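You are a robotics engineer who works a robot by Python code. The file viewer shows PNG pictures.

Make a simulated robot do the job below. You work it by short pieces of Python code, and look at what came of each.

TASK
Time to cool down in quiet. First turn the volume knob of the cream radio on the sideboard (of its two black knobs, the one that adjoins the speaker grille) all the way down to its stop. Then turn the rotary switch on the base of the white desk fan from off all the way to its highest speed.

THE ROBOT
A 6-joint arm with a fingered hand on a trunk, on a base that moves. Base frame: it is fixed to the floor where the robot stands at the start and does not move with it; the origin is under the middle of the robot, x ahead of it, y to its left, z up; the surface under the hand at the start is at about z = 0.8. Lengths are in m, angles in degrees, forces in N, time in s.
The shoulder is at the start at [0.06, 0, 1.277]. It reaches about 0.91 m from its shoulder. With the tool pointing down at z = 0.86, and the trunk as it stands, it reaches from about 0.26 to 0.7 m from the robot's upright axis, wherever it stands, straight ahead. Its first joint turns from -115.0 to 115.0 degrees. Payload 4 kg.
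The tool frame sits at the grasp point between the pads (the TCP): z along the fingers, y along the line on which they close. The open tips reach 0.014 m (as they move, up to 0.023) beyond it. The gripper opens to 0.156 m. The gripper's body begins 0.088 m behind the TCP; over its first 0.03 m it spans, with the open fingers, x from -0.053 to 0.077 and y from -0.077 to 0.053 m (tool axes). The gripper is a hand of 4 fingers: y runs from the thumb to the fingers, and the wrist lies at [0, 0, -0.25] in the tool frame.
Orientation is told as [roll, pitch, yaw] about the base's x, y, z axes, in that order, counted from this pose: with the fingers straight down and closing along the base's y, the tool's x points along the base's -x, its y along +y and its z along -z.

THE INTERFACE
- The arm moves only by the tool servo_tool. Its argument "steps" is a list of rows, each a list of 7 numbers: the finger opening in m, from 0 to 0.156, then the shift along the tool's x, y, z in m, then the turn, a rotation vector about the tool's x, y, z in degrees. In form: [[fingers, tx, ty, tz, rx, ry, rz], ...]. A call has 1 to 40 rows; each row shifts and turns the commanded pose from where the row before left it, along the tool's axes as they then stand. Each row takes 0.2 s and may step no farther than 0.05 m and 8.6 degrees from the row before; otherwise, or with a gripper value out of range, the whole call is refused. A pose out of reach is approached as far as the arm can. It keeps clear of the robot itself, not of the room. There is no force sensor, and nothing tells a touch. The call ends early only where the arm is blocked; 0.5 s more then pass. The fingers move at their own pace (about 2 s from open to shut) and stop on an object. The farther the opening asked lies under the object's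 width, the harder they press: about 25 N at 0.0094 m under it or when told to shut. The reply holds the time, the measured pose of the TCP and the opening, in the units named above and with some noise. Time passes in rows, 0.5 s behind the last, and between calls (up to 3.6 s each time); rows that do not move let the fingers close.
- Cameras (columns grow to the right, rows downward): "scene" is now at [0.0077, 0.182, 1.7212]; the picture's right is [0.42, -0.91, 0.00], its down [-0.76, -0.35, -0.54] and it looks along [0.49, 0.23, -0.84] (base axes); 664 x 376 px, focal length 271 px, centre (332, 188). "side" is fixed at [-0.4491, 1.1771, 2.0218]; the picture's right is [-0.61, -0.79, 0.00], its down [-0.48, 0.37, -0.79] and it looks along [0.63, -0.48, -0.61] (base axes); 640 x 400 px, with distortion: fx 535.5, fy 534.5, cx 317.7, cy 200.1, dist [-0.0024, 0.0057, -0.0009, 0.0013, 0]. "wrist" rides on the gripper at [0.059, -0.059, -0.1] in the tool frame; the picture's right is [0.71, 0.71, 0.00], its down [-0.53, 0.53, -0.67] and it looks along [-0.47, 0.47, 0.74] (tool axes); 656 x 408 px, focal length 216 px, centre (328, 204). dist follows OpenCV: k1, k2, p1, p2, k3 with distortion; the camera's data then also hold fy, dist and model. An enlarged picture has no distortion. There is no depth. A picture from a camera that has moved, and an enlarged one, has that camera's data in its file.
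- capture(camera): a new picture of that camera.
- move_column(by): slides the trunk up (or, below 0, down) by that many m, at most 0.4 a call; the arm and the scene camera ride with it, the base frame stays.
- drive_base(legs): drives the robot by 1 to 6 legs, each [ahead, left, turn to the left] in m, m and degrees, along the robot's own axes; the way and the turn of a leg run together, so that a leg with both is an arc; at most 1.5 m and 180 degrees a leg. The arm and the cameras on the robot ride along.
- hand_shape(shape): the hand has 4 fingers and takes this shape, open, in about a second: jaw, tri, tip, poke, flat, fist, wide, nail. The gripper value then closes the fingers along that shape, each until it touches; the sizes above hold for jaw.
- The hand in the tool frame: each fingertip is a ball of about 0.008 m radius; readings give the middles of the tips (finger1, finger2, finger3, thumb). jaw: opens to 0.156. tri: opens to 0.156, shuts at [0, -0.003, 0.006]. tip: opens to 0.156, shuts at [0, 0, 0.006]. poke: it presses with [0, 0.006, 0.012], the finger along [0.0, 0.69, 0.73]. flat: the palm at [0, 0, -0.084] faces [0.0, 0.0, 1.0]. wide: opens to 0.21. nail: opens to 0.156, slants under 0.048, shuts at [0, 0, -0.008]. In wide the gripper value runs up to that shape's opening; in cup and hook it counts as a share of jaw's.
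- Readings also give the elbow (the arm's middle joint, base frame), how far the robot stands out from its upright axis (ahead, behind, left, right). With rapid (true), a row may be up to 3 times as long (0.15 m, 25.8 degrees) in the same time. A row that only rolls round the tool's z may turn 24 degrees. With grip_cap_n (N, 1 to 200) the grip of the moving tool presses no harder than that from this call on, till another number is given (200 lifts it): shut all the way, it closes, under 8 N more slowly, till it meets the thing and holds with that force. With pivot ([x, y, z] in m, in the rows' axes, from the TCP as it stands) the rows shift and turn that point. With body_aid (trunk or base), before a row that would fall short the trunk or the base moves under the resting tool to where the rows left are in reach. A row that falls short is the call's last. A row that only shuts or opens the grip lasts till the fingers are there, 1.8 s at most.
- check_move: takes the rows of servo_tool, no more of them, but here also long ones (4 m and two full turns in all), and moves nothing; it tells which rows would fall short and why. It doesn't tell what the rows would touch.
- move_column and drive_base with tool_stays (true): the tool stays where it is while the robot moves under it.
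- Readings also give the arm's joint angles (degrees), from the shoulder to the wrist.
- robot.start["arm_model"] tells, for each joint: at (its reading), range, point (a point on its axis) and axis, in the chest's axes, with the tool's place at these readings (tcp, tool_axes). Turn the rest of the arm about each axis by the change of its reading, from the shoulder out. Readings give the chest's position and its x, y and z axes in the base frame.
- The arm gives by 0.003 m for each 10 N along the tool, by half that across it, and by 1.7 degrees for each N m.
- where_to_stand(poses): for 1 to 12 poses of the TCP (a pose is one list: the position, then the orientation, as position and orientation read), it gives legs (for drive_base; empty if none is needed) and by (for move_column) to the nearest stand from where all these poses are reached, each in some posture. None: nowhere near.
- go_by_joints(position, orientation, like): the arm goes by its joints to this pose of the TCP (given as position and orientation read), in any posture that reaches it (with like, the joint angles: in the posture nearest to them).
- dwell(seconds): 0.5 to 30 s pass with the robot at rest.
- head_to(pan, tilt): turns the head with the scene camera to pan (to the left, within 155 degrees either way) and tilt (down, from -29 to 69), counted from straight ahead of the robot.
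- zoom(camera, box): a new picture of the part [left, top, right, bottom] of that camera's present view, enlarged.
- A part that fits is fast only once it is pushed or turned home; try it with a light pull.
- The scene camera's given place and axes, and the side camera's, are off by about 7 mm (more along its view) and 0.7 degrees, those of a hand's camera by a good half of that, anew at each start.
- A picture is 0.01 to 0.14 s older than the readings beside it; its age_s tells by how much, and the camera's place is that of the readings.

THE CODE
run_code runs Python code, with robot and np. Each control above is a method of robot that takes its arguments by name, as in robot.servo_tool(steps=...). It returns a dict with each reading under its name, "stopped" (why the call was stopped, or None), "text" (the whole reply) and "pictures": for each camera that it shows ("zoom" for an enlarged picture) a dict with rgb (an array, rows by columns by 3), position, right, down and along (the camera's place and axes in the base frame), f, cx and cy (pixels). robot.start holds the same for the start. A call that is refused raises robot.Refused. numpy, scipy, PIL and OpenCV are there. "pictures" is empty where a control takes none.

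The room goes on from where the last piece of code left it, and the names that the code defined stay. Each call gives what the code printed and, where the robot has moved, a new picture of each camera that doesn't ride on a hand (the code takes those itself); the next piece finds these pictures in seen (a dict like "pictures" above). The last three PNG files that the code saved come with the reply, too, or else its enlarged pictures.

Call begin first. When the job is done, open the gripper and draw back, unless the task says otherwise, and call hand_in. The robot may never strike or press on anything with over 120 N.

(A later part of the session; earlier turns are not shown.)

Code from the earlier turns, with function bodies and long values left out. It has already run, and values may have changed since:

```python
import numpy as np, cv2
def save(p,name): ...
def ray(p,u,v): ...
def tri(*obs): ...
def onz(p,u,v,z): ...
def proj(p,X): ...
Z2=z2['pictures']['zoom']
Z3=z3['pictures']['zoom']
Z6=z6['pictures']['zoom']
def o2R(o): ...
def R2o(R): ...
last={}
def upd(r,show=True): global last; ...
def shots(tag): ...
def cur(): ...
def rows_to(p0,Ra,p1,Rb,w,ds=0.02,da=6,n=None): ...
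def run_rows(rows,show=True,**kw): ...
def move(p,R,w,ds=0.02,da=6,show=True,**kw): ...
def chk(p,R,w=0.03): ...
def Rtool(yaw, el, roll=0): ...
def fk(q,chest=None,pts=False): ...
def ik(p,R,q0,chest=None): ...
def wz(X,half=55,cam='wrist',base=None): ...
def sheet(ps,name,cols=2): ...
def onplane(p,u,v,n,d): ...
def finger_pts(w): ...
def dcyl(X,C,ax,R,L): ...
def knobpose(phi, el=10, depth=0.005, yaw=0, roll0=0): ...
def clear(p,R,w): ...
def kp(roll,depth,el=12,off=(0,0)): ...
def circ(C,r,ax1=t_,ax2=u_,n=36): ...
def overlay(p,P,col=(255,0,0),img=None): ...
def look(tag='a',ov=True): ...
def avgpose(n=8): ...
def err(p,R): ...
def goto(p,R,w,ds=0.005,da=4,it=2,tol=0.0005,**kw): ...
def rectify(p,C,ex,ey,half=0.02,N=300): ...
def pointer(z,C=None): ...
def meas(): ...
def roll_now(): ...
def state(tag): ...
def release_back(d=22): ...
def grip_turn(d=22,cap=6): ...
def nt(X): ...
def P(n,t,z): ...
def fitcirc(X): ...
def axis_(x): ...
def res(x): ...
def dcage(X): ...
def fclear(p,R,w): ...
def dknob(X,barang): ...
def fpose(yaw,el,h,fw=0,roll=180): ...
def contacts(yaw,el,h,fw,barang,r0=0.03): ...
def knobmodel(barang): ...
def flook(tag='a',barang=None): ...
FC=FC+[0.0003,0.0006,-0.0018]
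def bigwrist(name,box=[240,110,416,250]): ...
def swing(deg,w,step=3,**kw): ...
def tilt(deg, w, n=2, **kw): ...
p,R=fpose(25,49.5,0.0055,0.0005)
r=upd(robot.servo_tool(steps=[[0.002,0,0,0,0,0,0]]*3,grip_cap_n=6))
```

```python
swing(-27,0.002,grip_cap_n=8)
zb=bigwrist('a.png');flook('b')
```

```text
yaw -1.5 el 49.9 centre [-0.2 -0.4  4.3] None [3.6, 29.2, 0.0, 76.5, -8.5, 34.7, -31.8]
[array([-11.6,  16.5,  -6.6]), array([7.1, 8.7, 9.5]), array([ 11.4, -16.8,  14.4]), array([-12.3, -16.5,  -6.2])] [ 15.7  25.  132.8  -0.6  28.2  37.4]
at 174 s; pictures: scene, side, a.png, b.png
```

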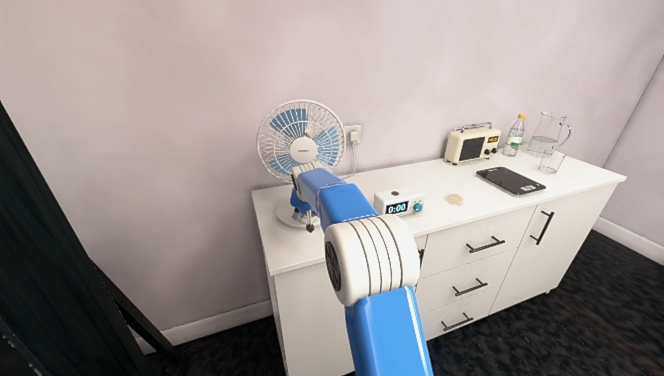

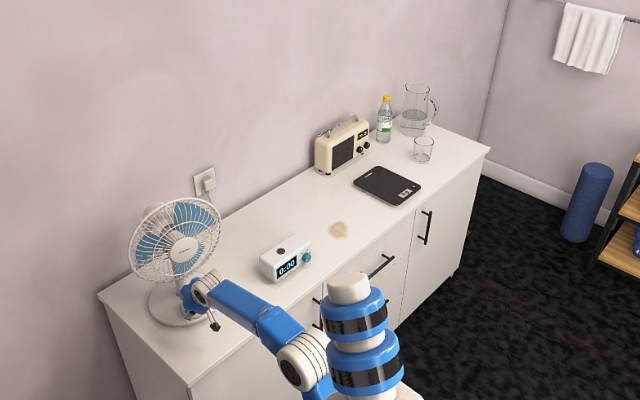

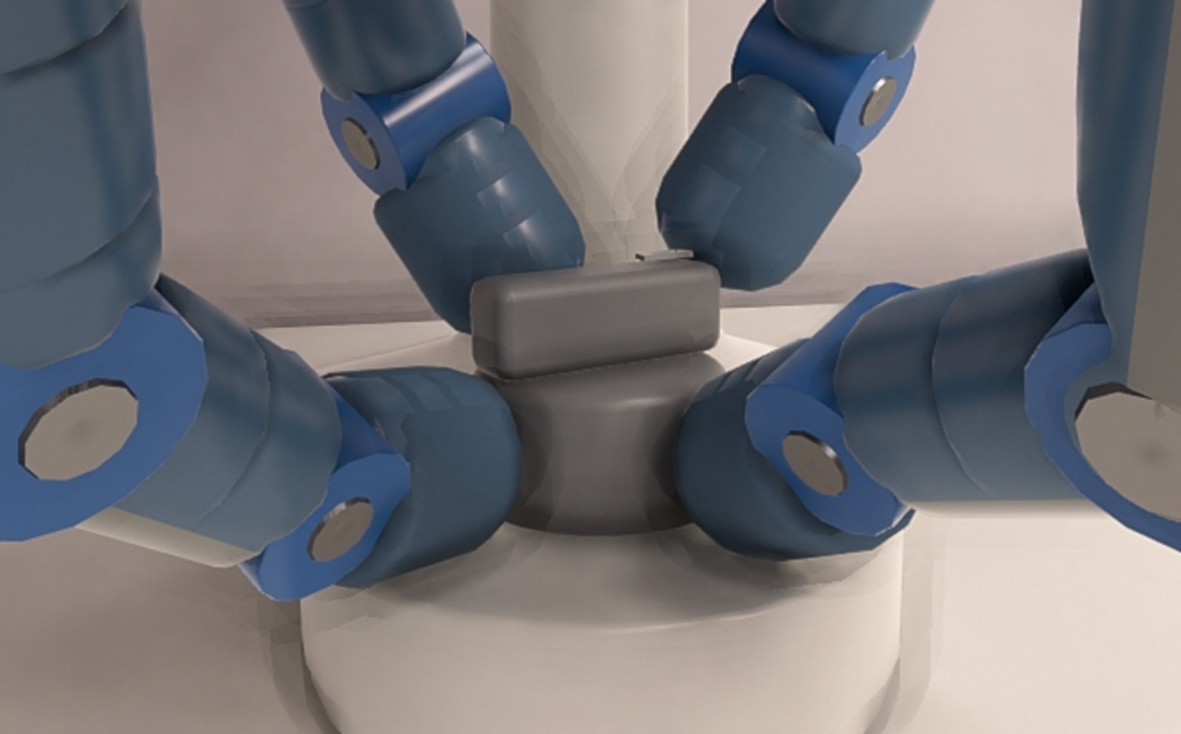

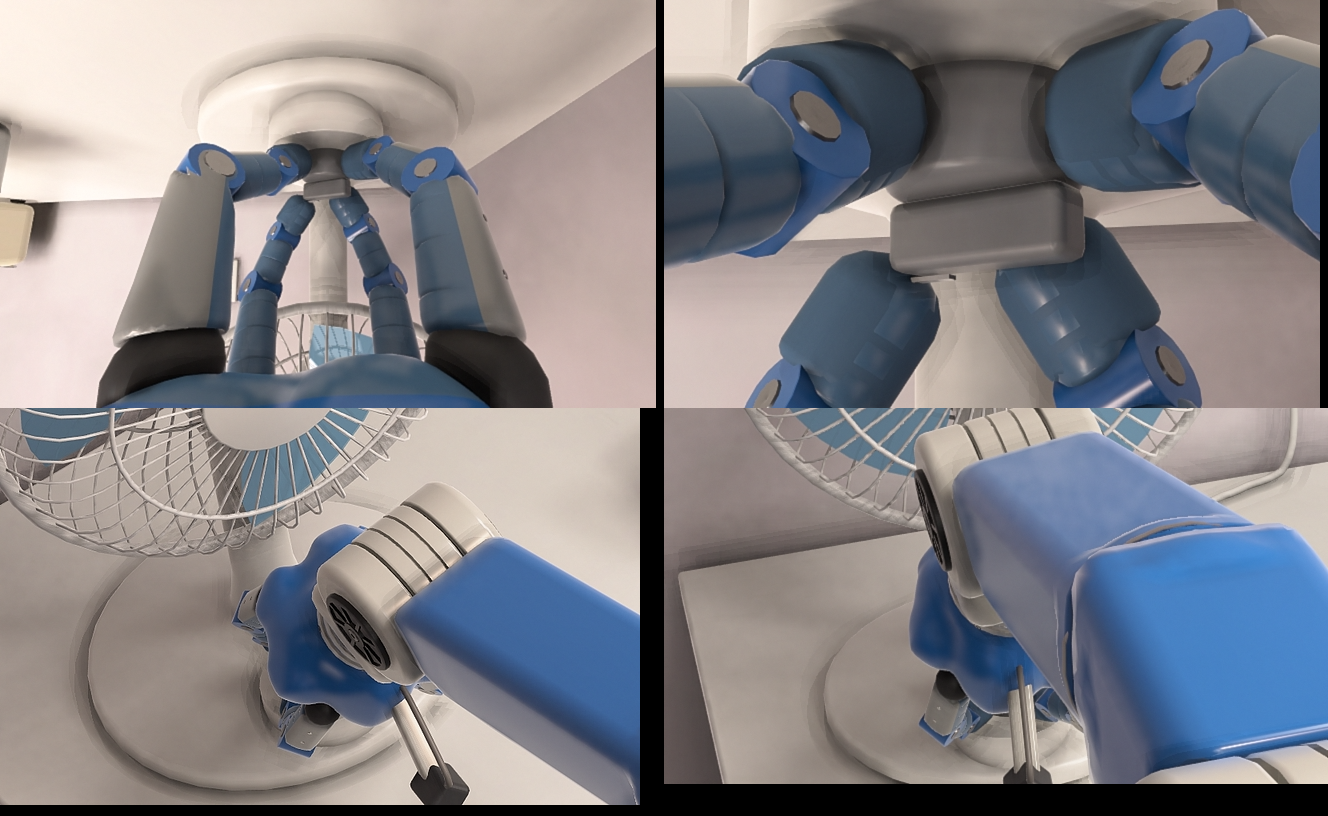

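```python
swing(-25,0.002)
upd(robot.servo_tool(steps=[[0.038,0,0,0,0,0,0]]*4),False)
p,R=fpose(-26,49,0.016,-0.006);move(p,R,0.038,ds=0.005)
p,R=fpose(-10,49,0.022,-0.03);move(p,R,0.04,ds=0.01,da=4)
p,R=fpose(14,49.5,0.020,-0.025);move(p,R,0.04,ds=0.01,da=4)
flook('b',-84)
zb=bigwrist('a.png')
for yaw in [18,12,6]:
    for h,fw in [(0.0055,0),(0.0055,0.002),(0.0045,0.001)]:
        print(yaw,h,fw,contacts(yaw,50,h,fw,-84,r0=0.026))
```

```text
yaw -26.6 el 49.7 centre [-0.8  1.8  4.8] None [-3.5, 35.3, 0.0, 67.2, -33.0, 49.5, 10.5]
[array([-4. , 21.9, -6.1]), array([10.5,  7.8, 11.5]), array([  2.7, -18. ,  15. ]), array([-19.7,  -6.5,  -4.8])] [ 6.200e+00  2.040e+01  1.264e+02 -1.000e-01  1.940e+01  3.790e+01]
{'stopped': None, 'time_s': 181.2, 'position': [0.577, 0.8252, 0.8729], 'orientation': [31.2, -27.4, -78.9], 'width': 0.0391, 'joint angles': [-3.6, 33.8, 0.0, 67.9, -32.7, 49.8, 9.6]}
{'stopped': None, 'time_s': 182.9, 'position': [0.5527, 0.8292, 0.8774], 'orientation': [32.0, -27.8, -63.4], 'width': 0.0403, 'joint angles': [-0.4, 23.7, 0.0, 82.7, -22.9, 36.3, -10.4]}
{'stopped': None, 'time_s': 185.0, 'position': [0.5566, 0.8166, 0.8786], 'orientation': [31.0, -27.3, -38.6], 'width': 0.0403, 'joint angles': [8.9, 24.0, 0.0, 81.7, 14.6, 35.6, -67.1]}
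18 0.0055 0 ['cyl r25.2 z-6.0 nz0.00', 'bar r22.0 z15.5 nz0.70', 'bar r16.4 z13.0 nz0.35', 'cyl r25.2 z-6.0 nz0.00']
18 0.0055 0.002 ['cyl r26.0 z-6.3 nz0.00', 'bar r20.4 z14.8 nz0.60', 'bar r14.0 z11.9 nz0.19', 'cyl r26.0 z-6.3 nz0.00']
18 0.0045 0.001 ['cyl r25.8 z-7.2 nz0.00', 'bar r22.0 z14.5 nz0.56', 'bar r15.6 z11.6 nz0.15', 'cyl r25.8 z-7.2 nz0.00']
12 0.0055 0 ['cyl r25.2 z-6.0 nz0.00', 'bar r21.0 z15.0 nz0.64', 'bar r17.8 z13.6 nz0.44', 'cyl r25.2 z-6.0 nz0.00']
12 0.0055 0.002 ['cyl r26.0 z-6.3 nz0.00', 'bar r18.8 z14.0 nz0.50', 'bar r15.2 z12.4 nz0.27', 'cyl r26.0 z-6.3 nz0.00']
12 0.0045 0.001 ['cyl r25.8 z-7.2 nz0.00', 'bar r20.6 z13.9 nz0.48', 'bar r17.0 z12.2 nz0.24', 'cyl r25.8 z-7.2 nz0.00']
6 0.0055 0 ['cyl r25.2 z-6.0 nz0.00', 'bar r19.4 z14.3 nz0.54', 'bar r19.4 z14.3 nz0.54', 'cyl r25.2 z-6.0 nz0.00']
6 0.0055 0.002 ['cyl r26.0 z-6.3 nz0.00', 'bar r16.8 z13.1 nz0.37', 'bar r16.8 z13.1 nz0.37', 'cyl r26.0 z-6.3 nz0.00']
6 0.0045 0.001 ['cyl r25.8 z-7.2 nz0.00', 'bar r18.8 z13.0 nz0.36', 'bar r18.8 z13.0 nz0.36', 'cyl r25.8 z-7.2 nz0.00']
at 190 s; pictures: scene, side, b.png, a.png
```

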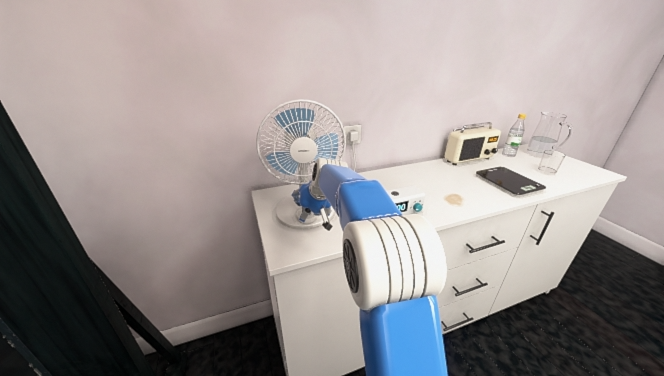

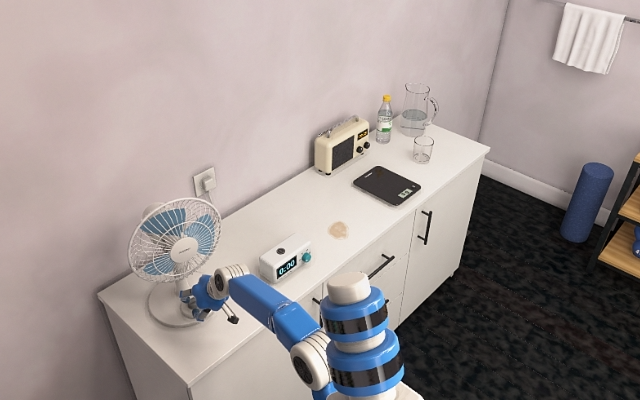

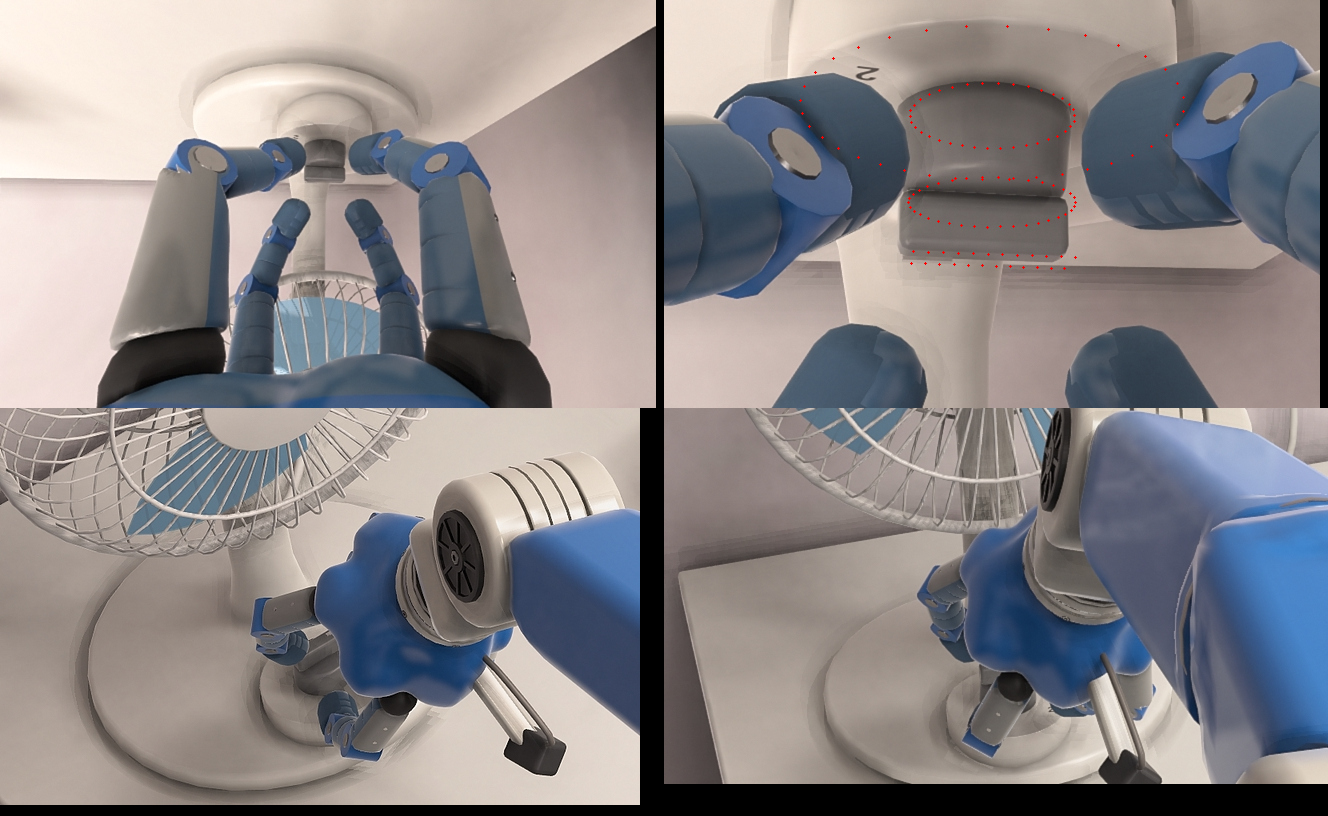

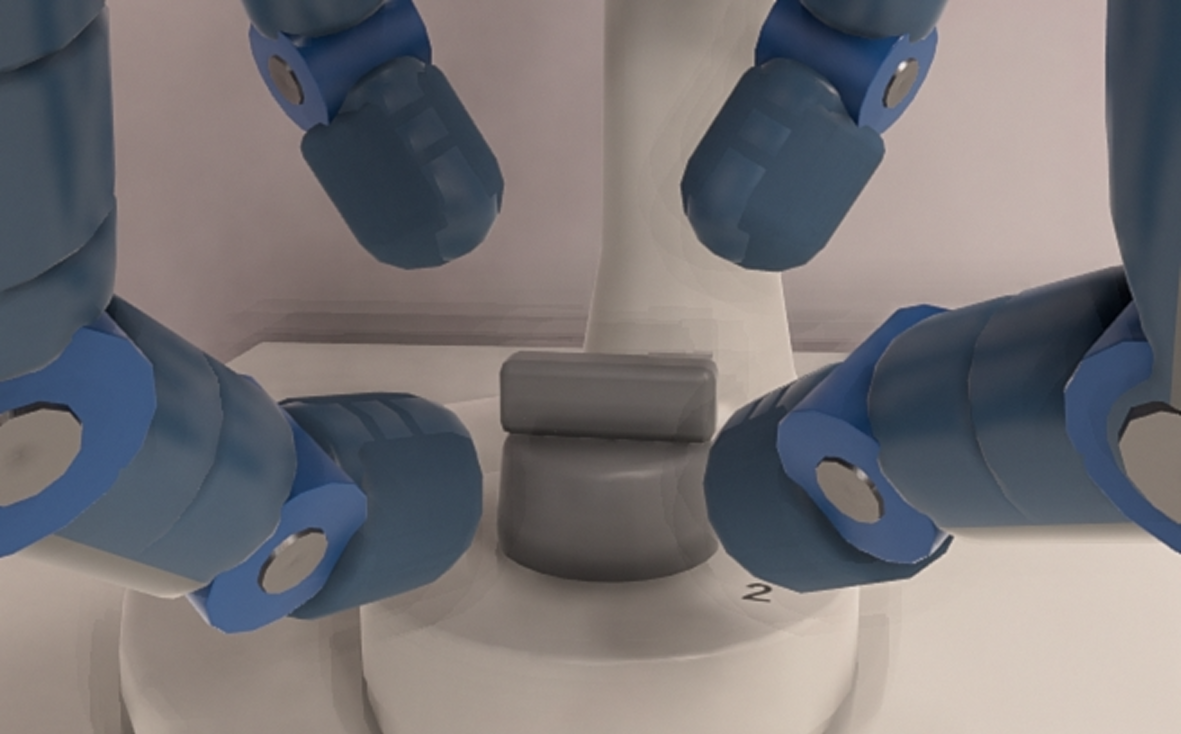

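```python
p,R=fpose(17,50,0.013,-0.003);move(p,R,0.04,ds=0.005)
p,R=fpose(17,50,0.005,0.001);goto(p,R,0.04,ds=0.003,it=1)
upd(robot.dwell(seconds=1),False);print(err(p,R),last['fingertips'])
r=upd(robot.servo_tool(steps=[[0.002,0,0,0,0,0,0]]*3,grip_cap_n=6));print(r['fingertips'],err(p,R))
print([np.round((cur()[0]+cur()[1]@np.array(f)-FC)*1000,1) for f in last['fingertips']])
zb=bigwrist('a.png')
swing(-35,0.002,grip_cap_n=7)
zb=bigwrist('b.png');flook('c')
```

```text
{'stopped': None, 'time_s': 193.2, 'position': [0.5787, 0.8215, 0.8699], 'orientation': [30.9, -27.1, -35.3], 'width': 0.0403, 'joint angles': [9.5, 29.2, 0.0, 75.3, 18.0, 37.9, -72.5]}
goto err [ 1.8  2.4 -0. ] [-0.3  0.4  0.2] None 0.0399 [9.1, 29.9, 0.0, 75.4, 16.8, 37.0, -71.3]
(array([ 1.8,  2.4, -0.1]), array([-0.3,  0.4,  0.2])) [[0.0277, -0.0008, 0.0063], [-0.0001, 0.0279, 0.0054], [-0.0279, 0.0001, 0.0057], [-0.0003, -0.0285, 0.0061]]
{'stopped': None, 'time_s': 198.8, 'position': [0.5805, 0.8215, 0.8621], 'orientation': [30.4, -27.3, -35.1], 'width': 0.0303, 'joint angles': [9.3, 30.2, 0.0, 75.0, 17.4, 37.4, -72.2]}
[[0.024, -0.0006, 0.0064], [0.0003, 0.0225, 0.0052], [-0.0161, -0.0002, 0.0062], [-0.0001, -0.0231, 0.0064]] (array([2. , 0.5, 0.2]), array([-0.1,  0. ,  0.5]))
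[array([-18.3,  11.3,  -6.8]), array([ 5.2, 18.3, 15.4]), array([10.8, -8.9, 11.9]), array([ -7.7, -19.9,  -5.8])]
yaw -18.1 el 50.3 centre [0.6 0.7 5.9] None [-1.2, 32.5, 0.0, 71.2, -26.8, 43.5, -2.2]
[array([-6.6, 20.3, -5.1]), array([16.1, 11.4, 16.8]), array([  5.4, -12.4,  13.2]), array([-15.4, -10. ,  -3.8])] [  7.6  20.5 127.5   1.   22.2  39. ]
at 207 s; pictures: scene, side, a.png, b.png, c.png
```

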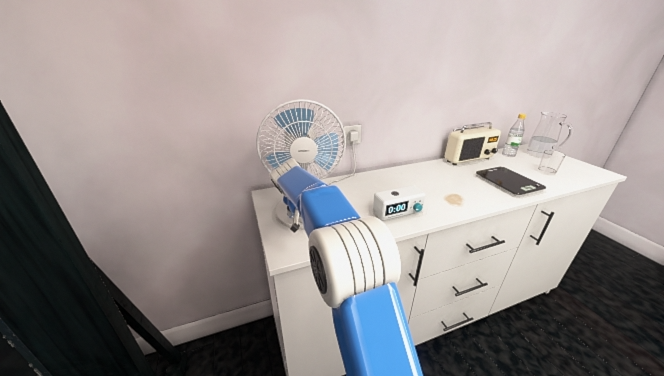

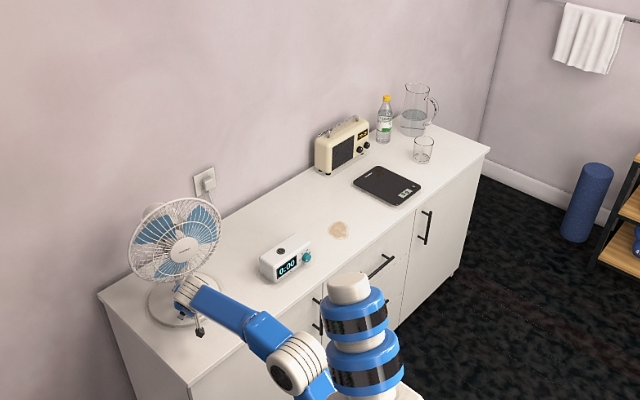

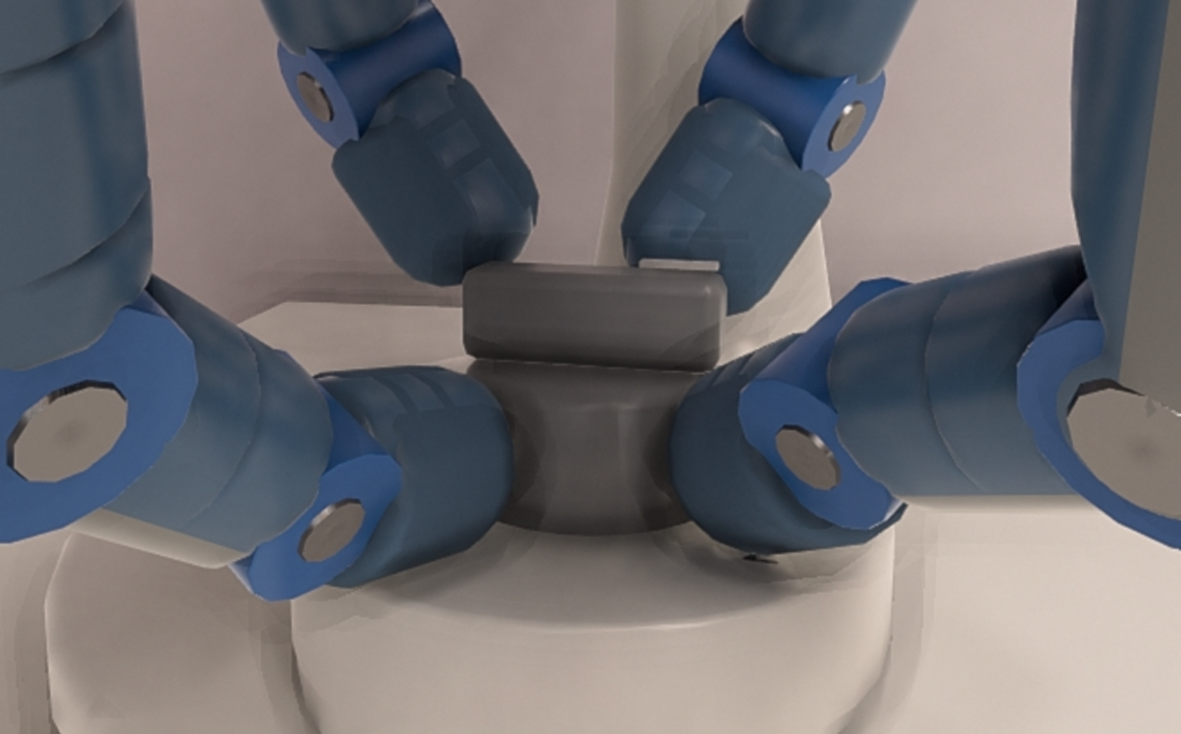

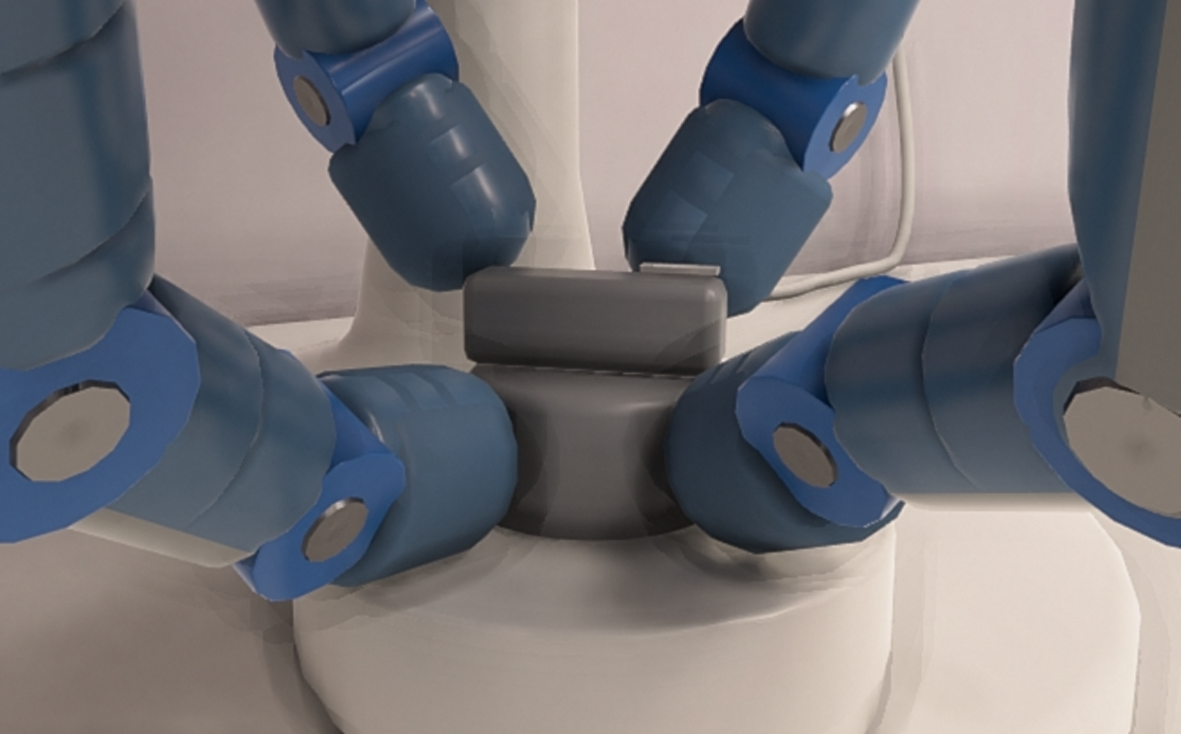

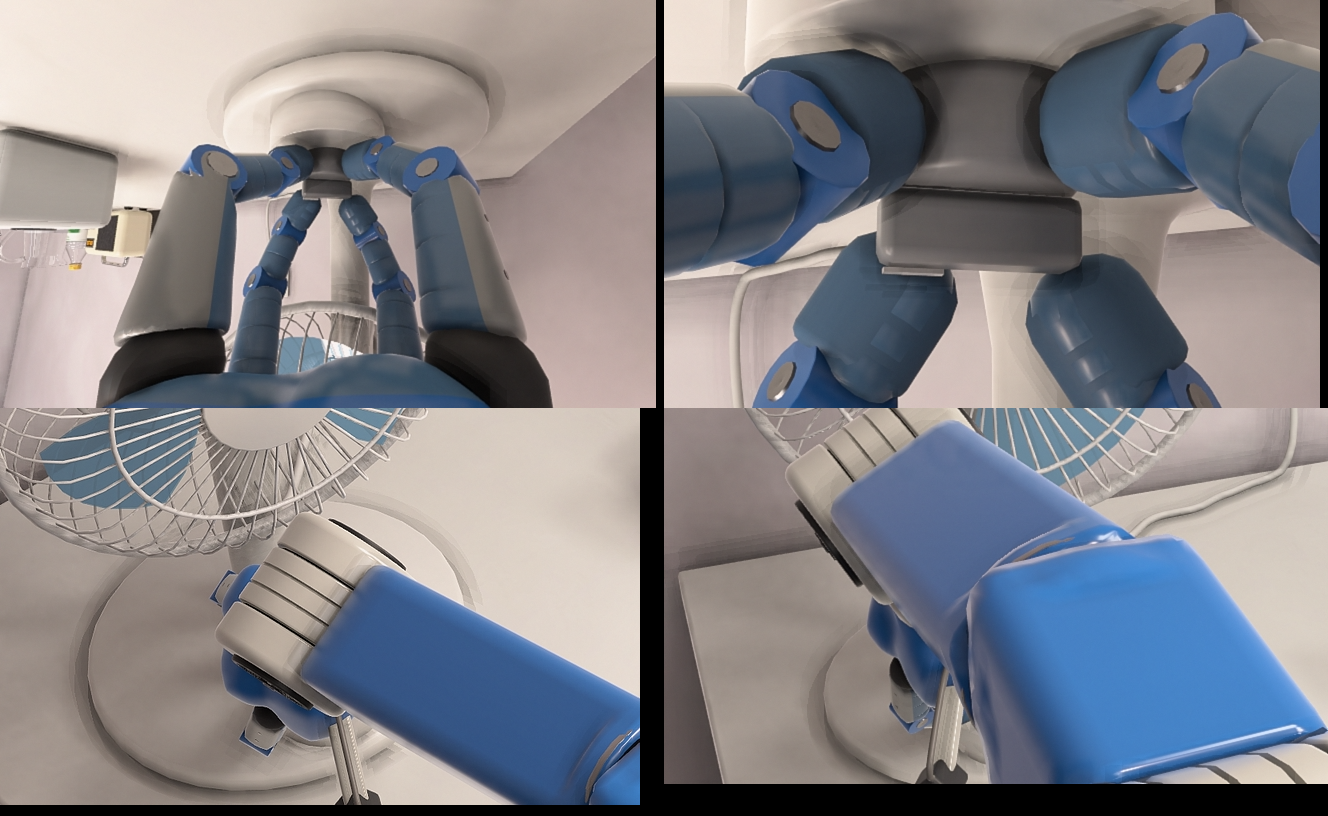

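```python
swing(-8,0.002,step=2,grip_cap_n=6)
zb=bigwrist('a.png')
upd(robot.servo_tool(steps=[[0.04,0,0,0,0,0,0]]*4),False)
zb=bigwrist('b.png')
p,R=fpose(-26,49.5,0.016,-0.006);move(p,R,0.04,ds=0.004)
p,R=fpose(-15,49,0.026,-0.04);move(p,R,0.04,ds=0.01,da=4)
p,R=fpose(0,51,0.08,-0.11);move(p,R,0.09,ds=0.015,da=4)
b,z=wz(FC,half=55);sheet([b,z['rgb'][::-1,::-1].copy()],'c.png');ZE=z
```

```text
yaw -25.4 el 50.3 centre [0.5 0.7 6.4] None [-3.0, 35.1, 0.0, 66.9, -31.3, 49.5, 8.0]
[array([-5.6, 20.2, -4.9]), array([18.1,  9.9, 16.1]), array([  4.3, -13.2,  14.5]), array([-16.8,  -7.6,  -3.4])] [  4.   18.  124.    1.6  18.1  39.6]
{'stopped': None, 'time_s': 216.4, 'position': [0.5765, 0.8271, 0.8718], 'orientation': [31.0, -27.2, -78.9], 'width': 0.0397, 'joint angles': [-3.7, 33.8, 0.0, 67.9, -32.6, 50.1, 9.7]}
{'stopped': None, 'time_s': 218.0, 'position': [0.543, 0.8346, 0.8818], 'orientation': [31.7, -28.1, -68.1], 'width': 0.0397, 'joint angles': [-2.7, 23.0, 0.0, 82.9, -28.7, 39.8, -1.0]}
{'stopped': None, 'time_s': 220.1, 'position': [0.4691, 0.8233, 0.9375], 'orientation': [29.9, -26.4, -52.1], 'width': 0.0893, 'joint angles': [2.5, 6.6, 0.0, 94.6, -7.2, 40.2, -33.8]}
at 221 s; pictures: scene, side, a.png, b.png, c.png
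```

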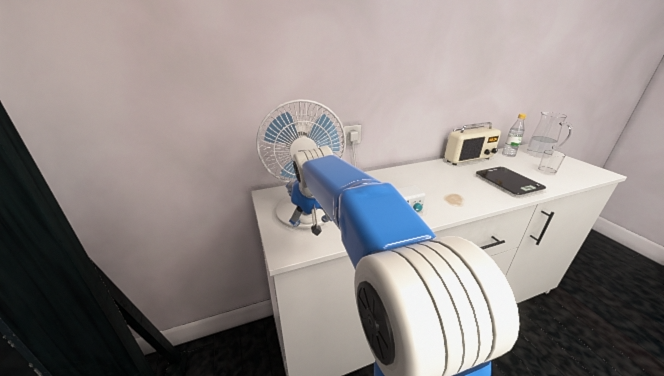

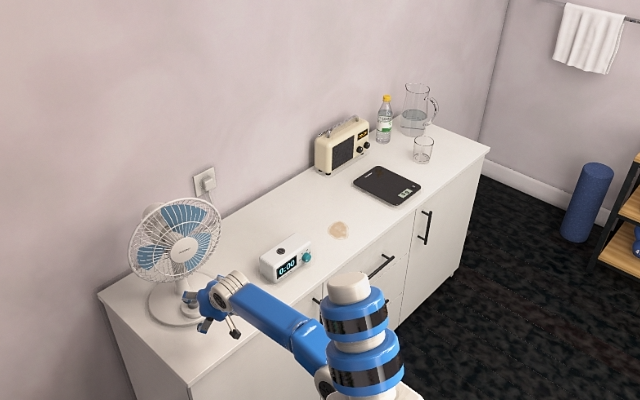

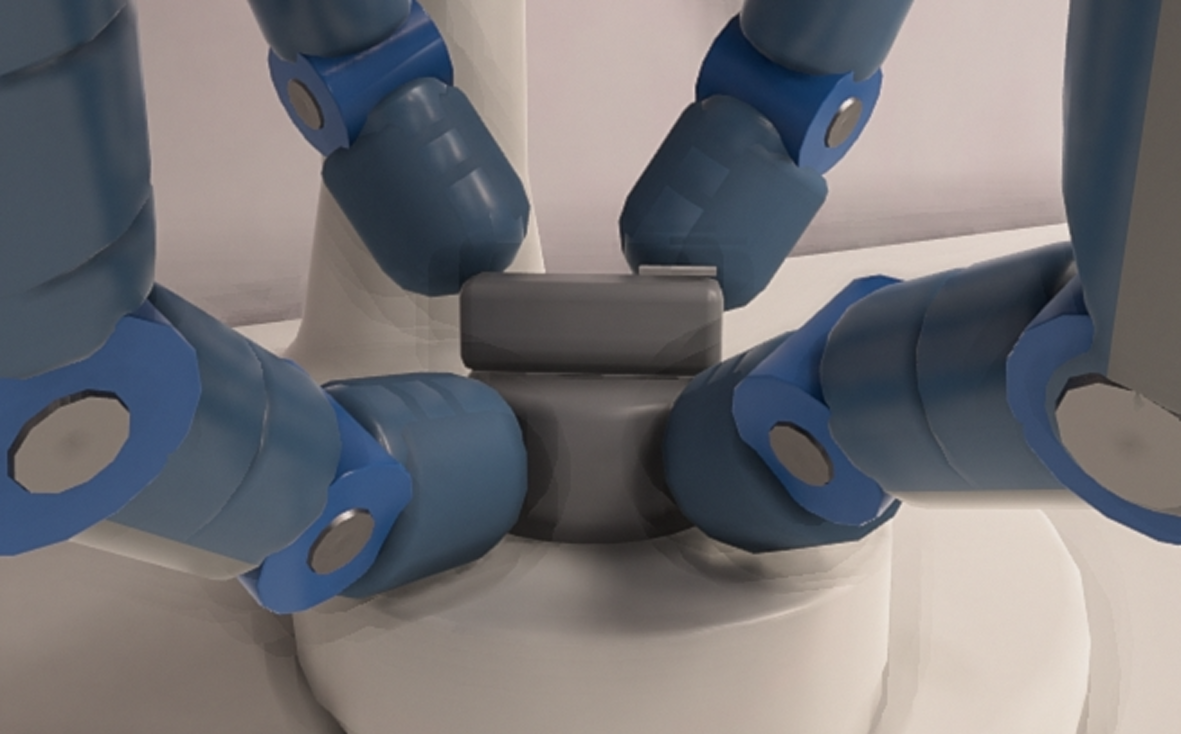

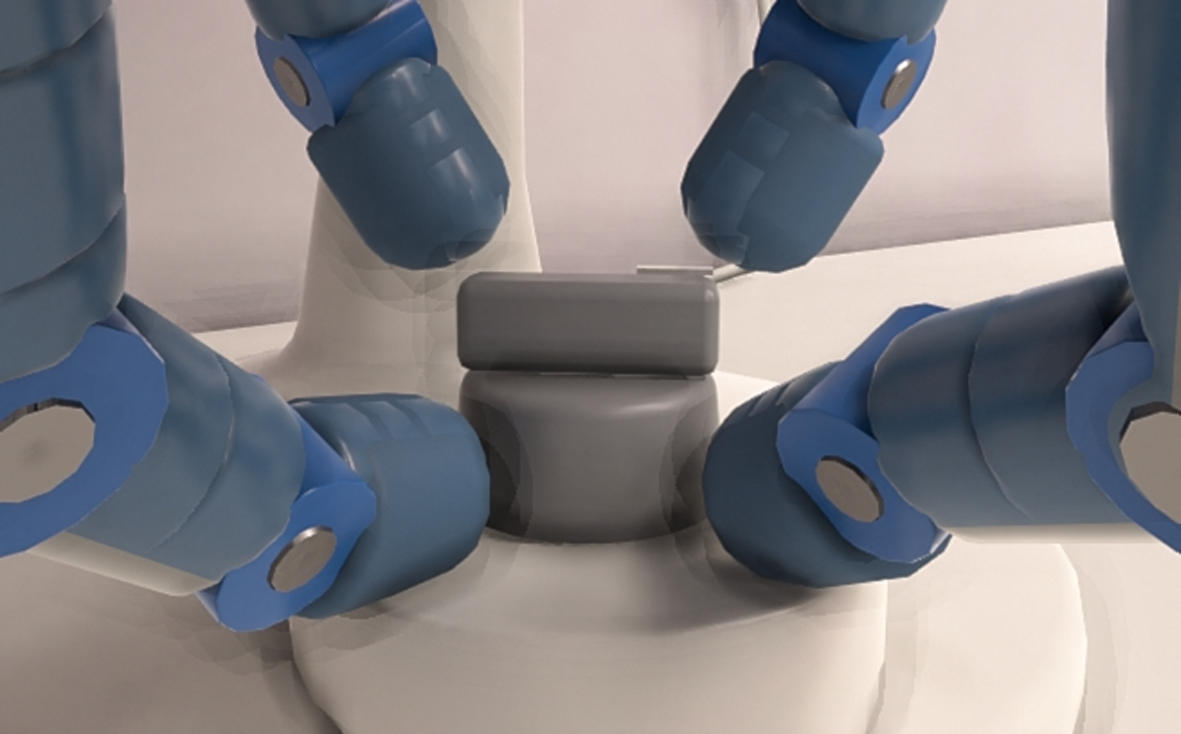

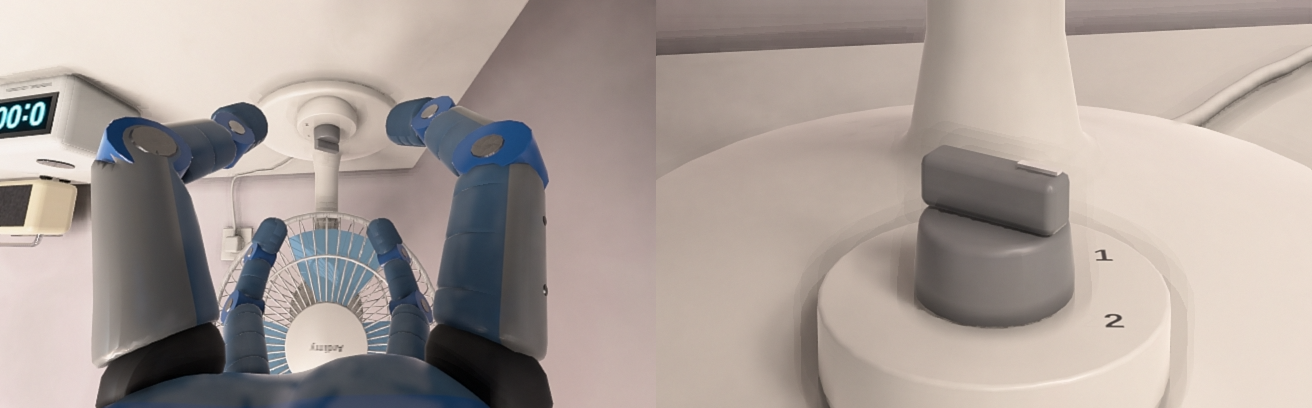

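```python
r=upd(robot.move_column(by=0.15))
r=upd(robot.drive_base(legs=[[-0.15,-0.1,0]]))
r=upd(robot.servo_tool(steps=[[0.156,0,0,0,0,0,0]]*2,grip_cap_n=200))
r=upd(robot.dwell(seconds=5),False)
E3=robot.zoom(camera='side',box=[135,255,245,335])['pictures']['zoom']
E2=robot.zoom(camera='side',box=[295,105,395,185])['pictures']['zoom']
sheet([Z3,E3,Z2,E2],'a.png')
ims=[]
for i in range(3):
    ims.append(robot.zoom(camera='side',box=[100,180,260,340])['pictures']['zoom']);robot.dwell(seconds=0.7)
sheet([Z6]+ims,'b.png')
# pointer direction of the fan's switch from the last wrist zoom
a=onz(ZE,655-(1019-656),407-163,FC[2]+0.0112);b=onz(ZE,655-(1061-656),407-173,FC[2]+0.0112);two=onz(ZE,655-(1115-656),407-320,FC[2]-0.0165)
print('mark',np.degrees(np.arctan2(*(b-a)[[1,0]])).round(0),'digit 2',np.degrees(np.arctan2(*(two-FC)[[1,0]])).round(0))
```

```text
{'stopped': None, 'time_s': 225.9, 'position': [0.4702, 0.8221, 1.0889], 'orientation': [29.9, -26.4, -52.1], 'width': 0.0893, 'joint angles': [2.4, 6.6, 0.0, 93.8, -7.1, 41.0, -33.9]}
{'stopped': None, 'time_s': 229.4, 'position': [0.3402, 0.7002, 1.0879], 'orientation': [29.9, -26.4, -52.2], 'width': 0.0893, 'joint angles': [2.4, 6.6, 0.0, 93.8, -7.1, 40.9, -33.9]}
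{'stopped': None, 'time_s': 231.3, 'position': [0.3397, 0.6998, 1.0882], 'orientation': [29.9, -26.4, -52.2], 'width': 0.1547, 'joint angles': [2.4, 6.6, 0.0, 93.8, -7.1, 40.9, -33.9]}
mark -122.0 digit 2 -122.0
at 243 s; pictures: scene, side, a.png, b.png
```

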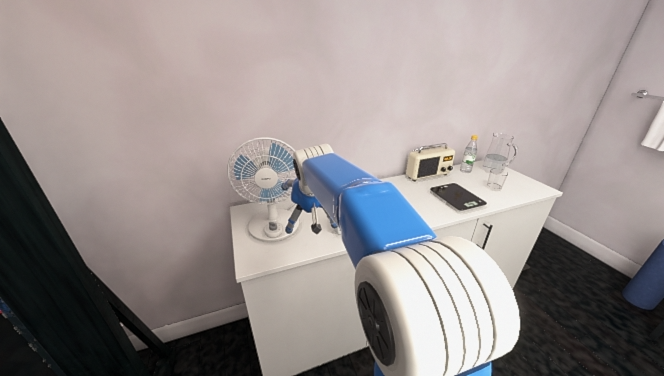

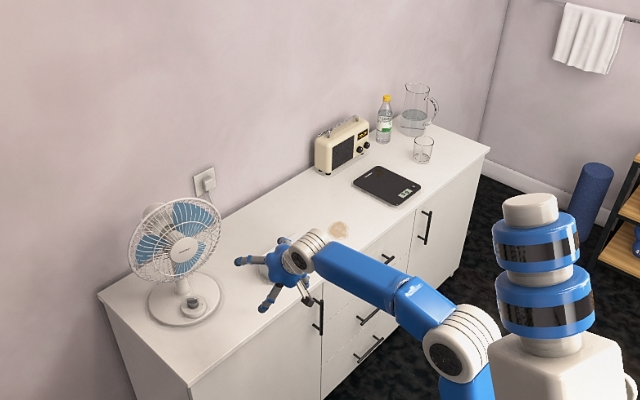

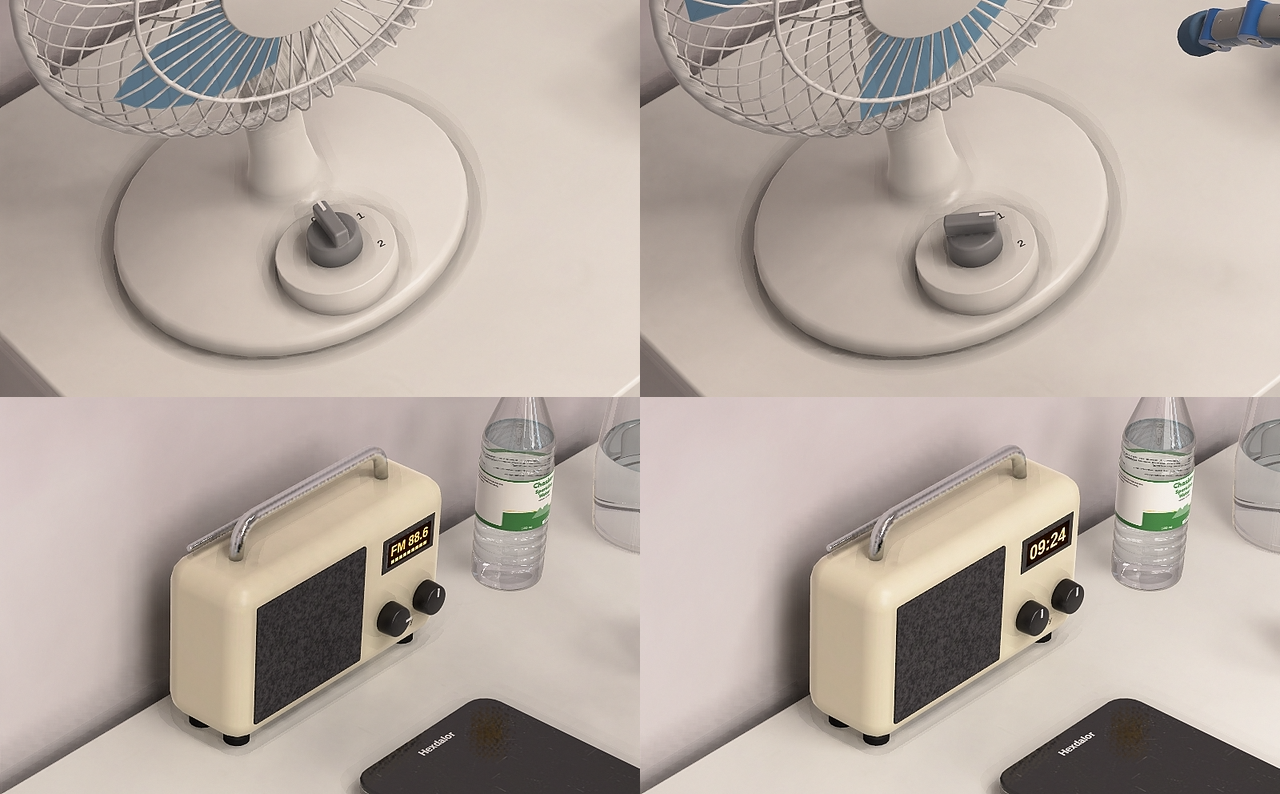

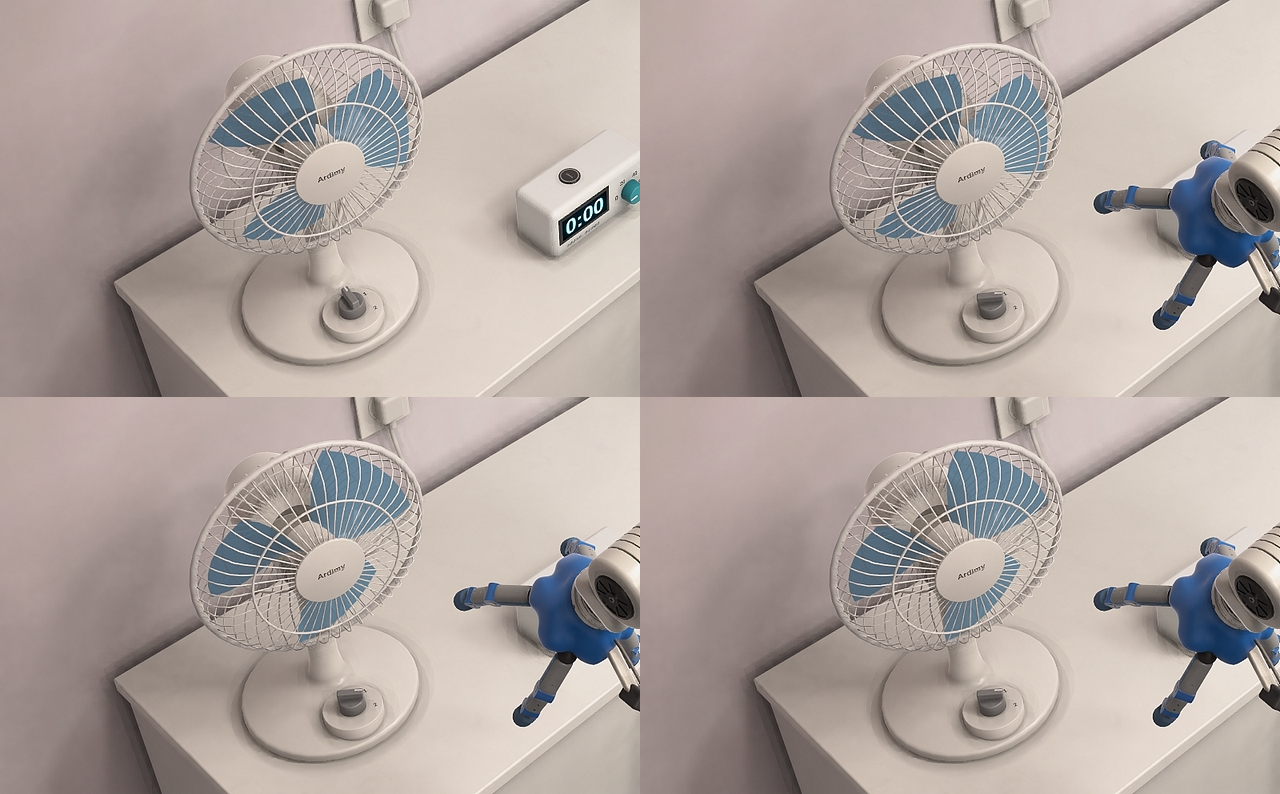

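Request:
hand_in()

```text
Handed in.
```

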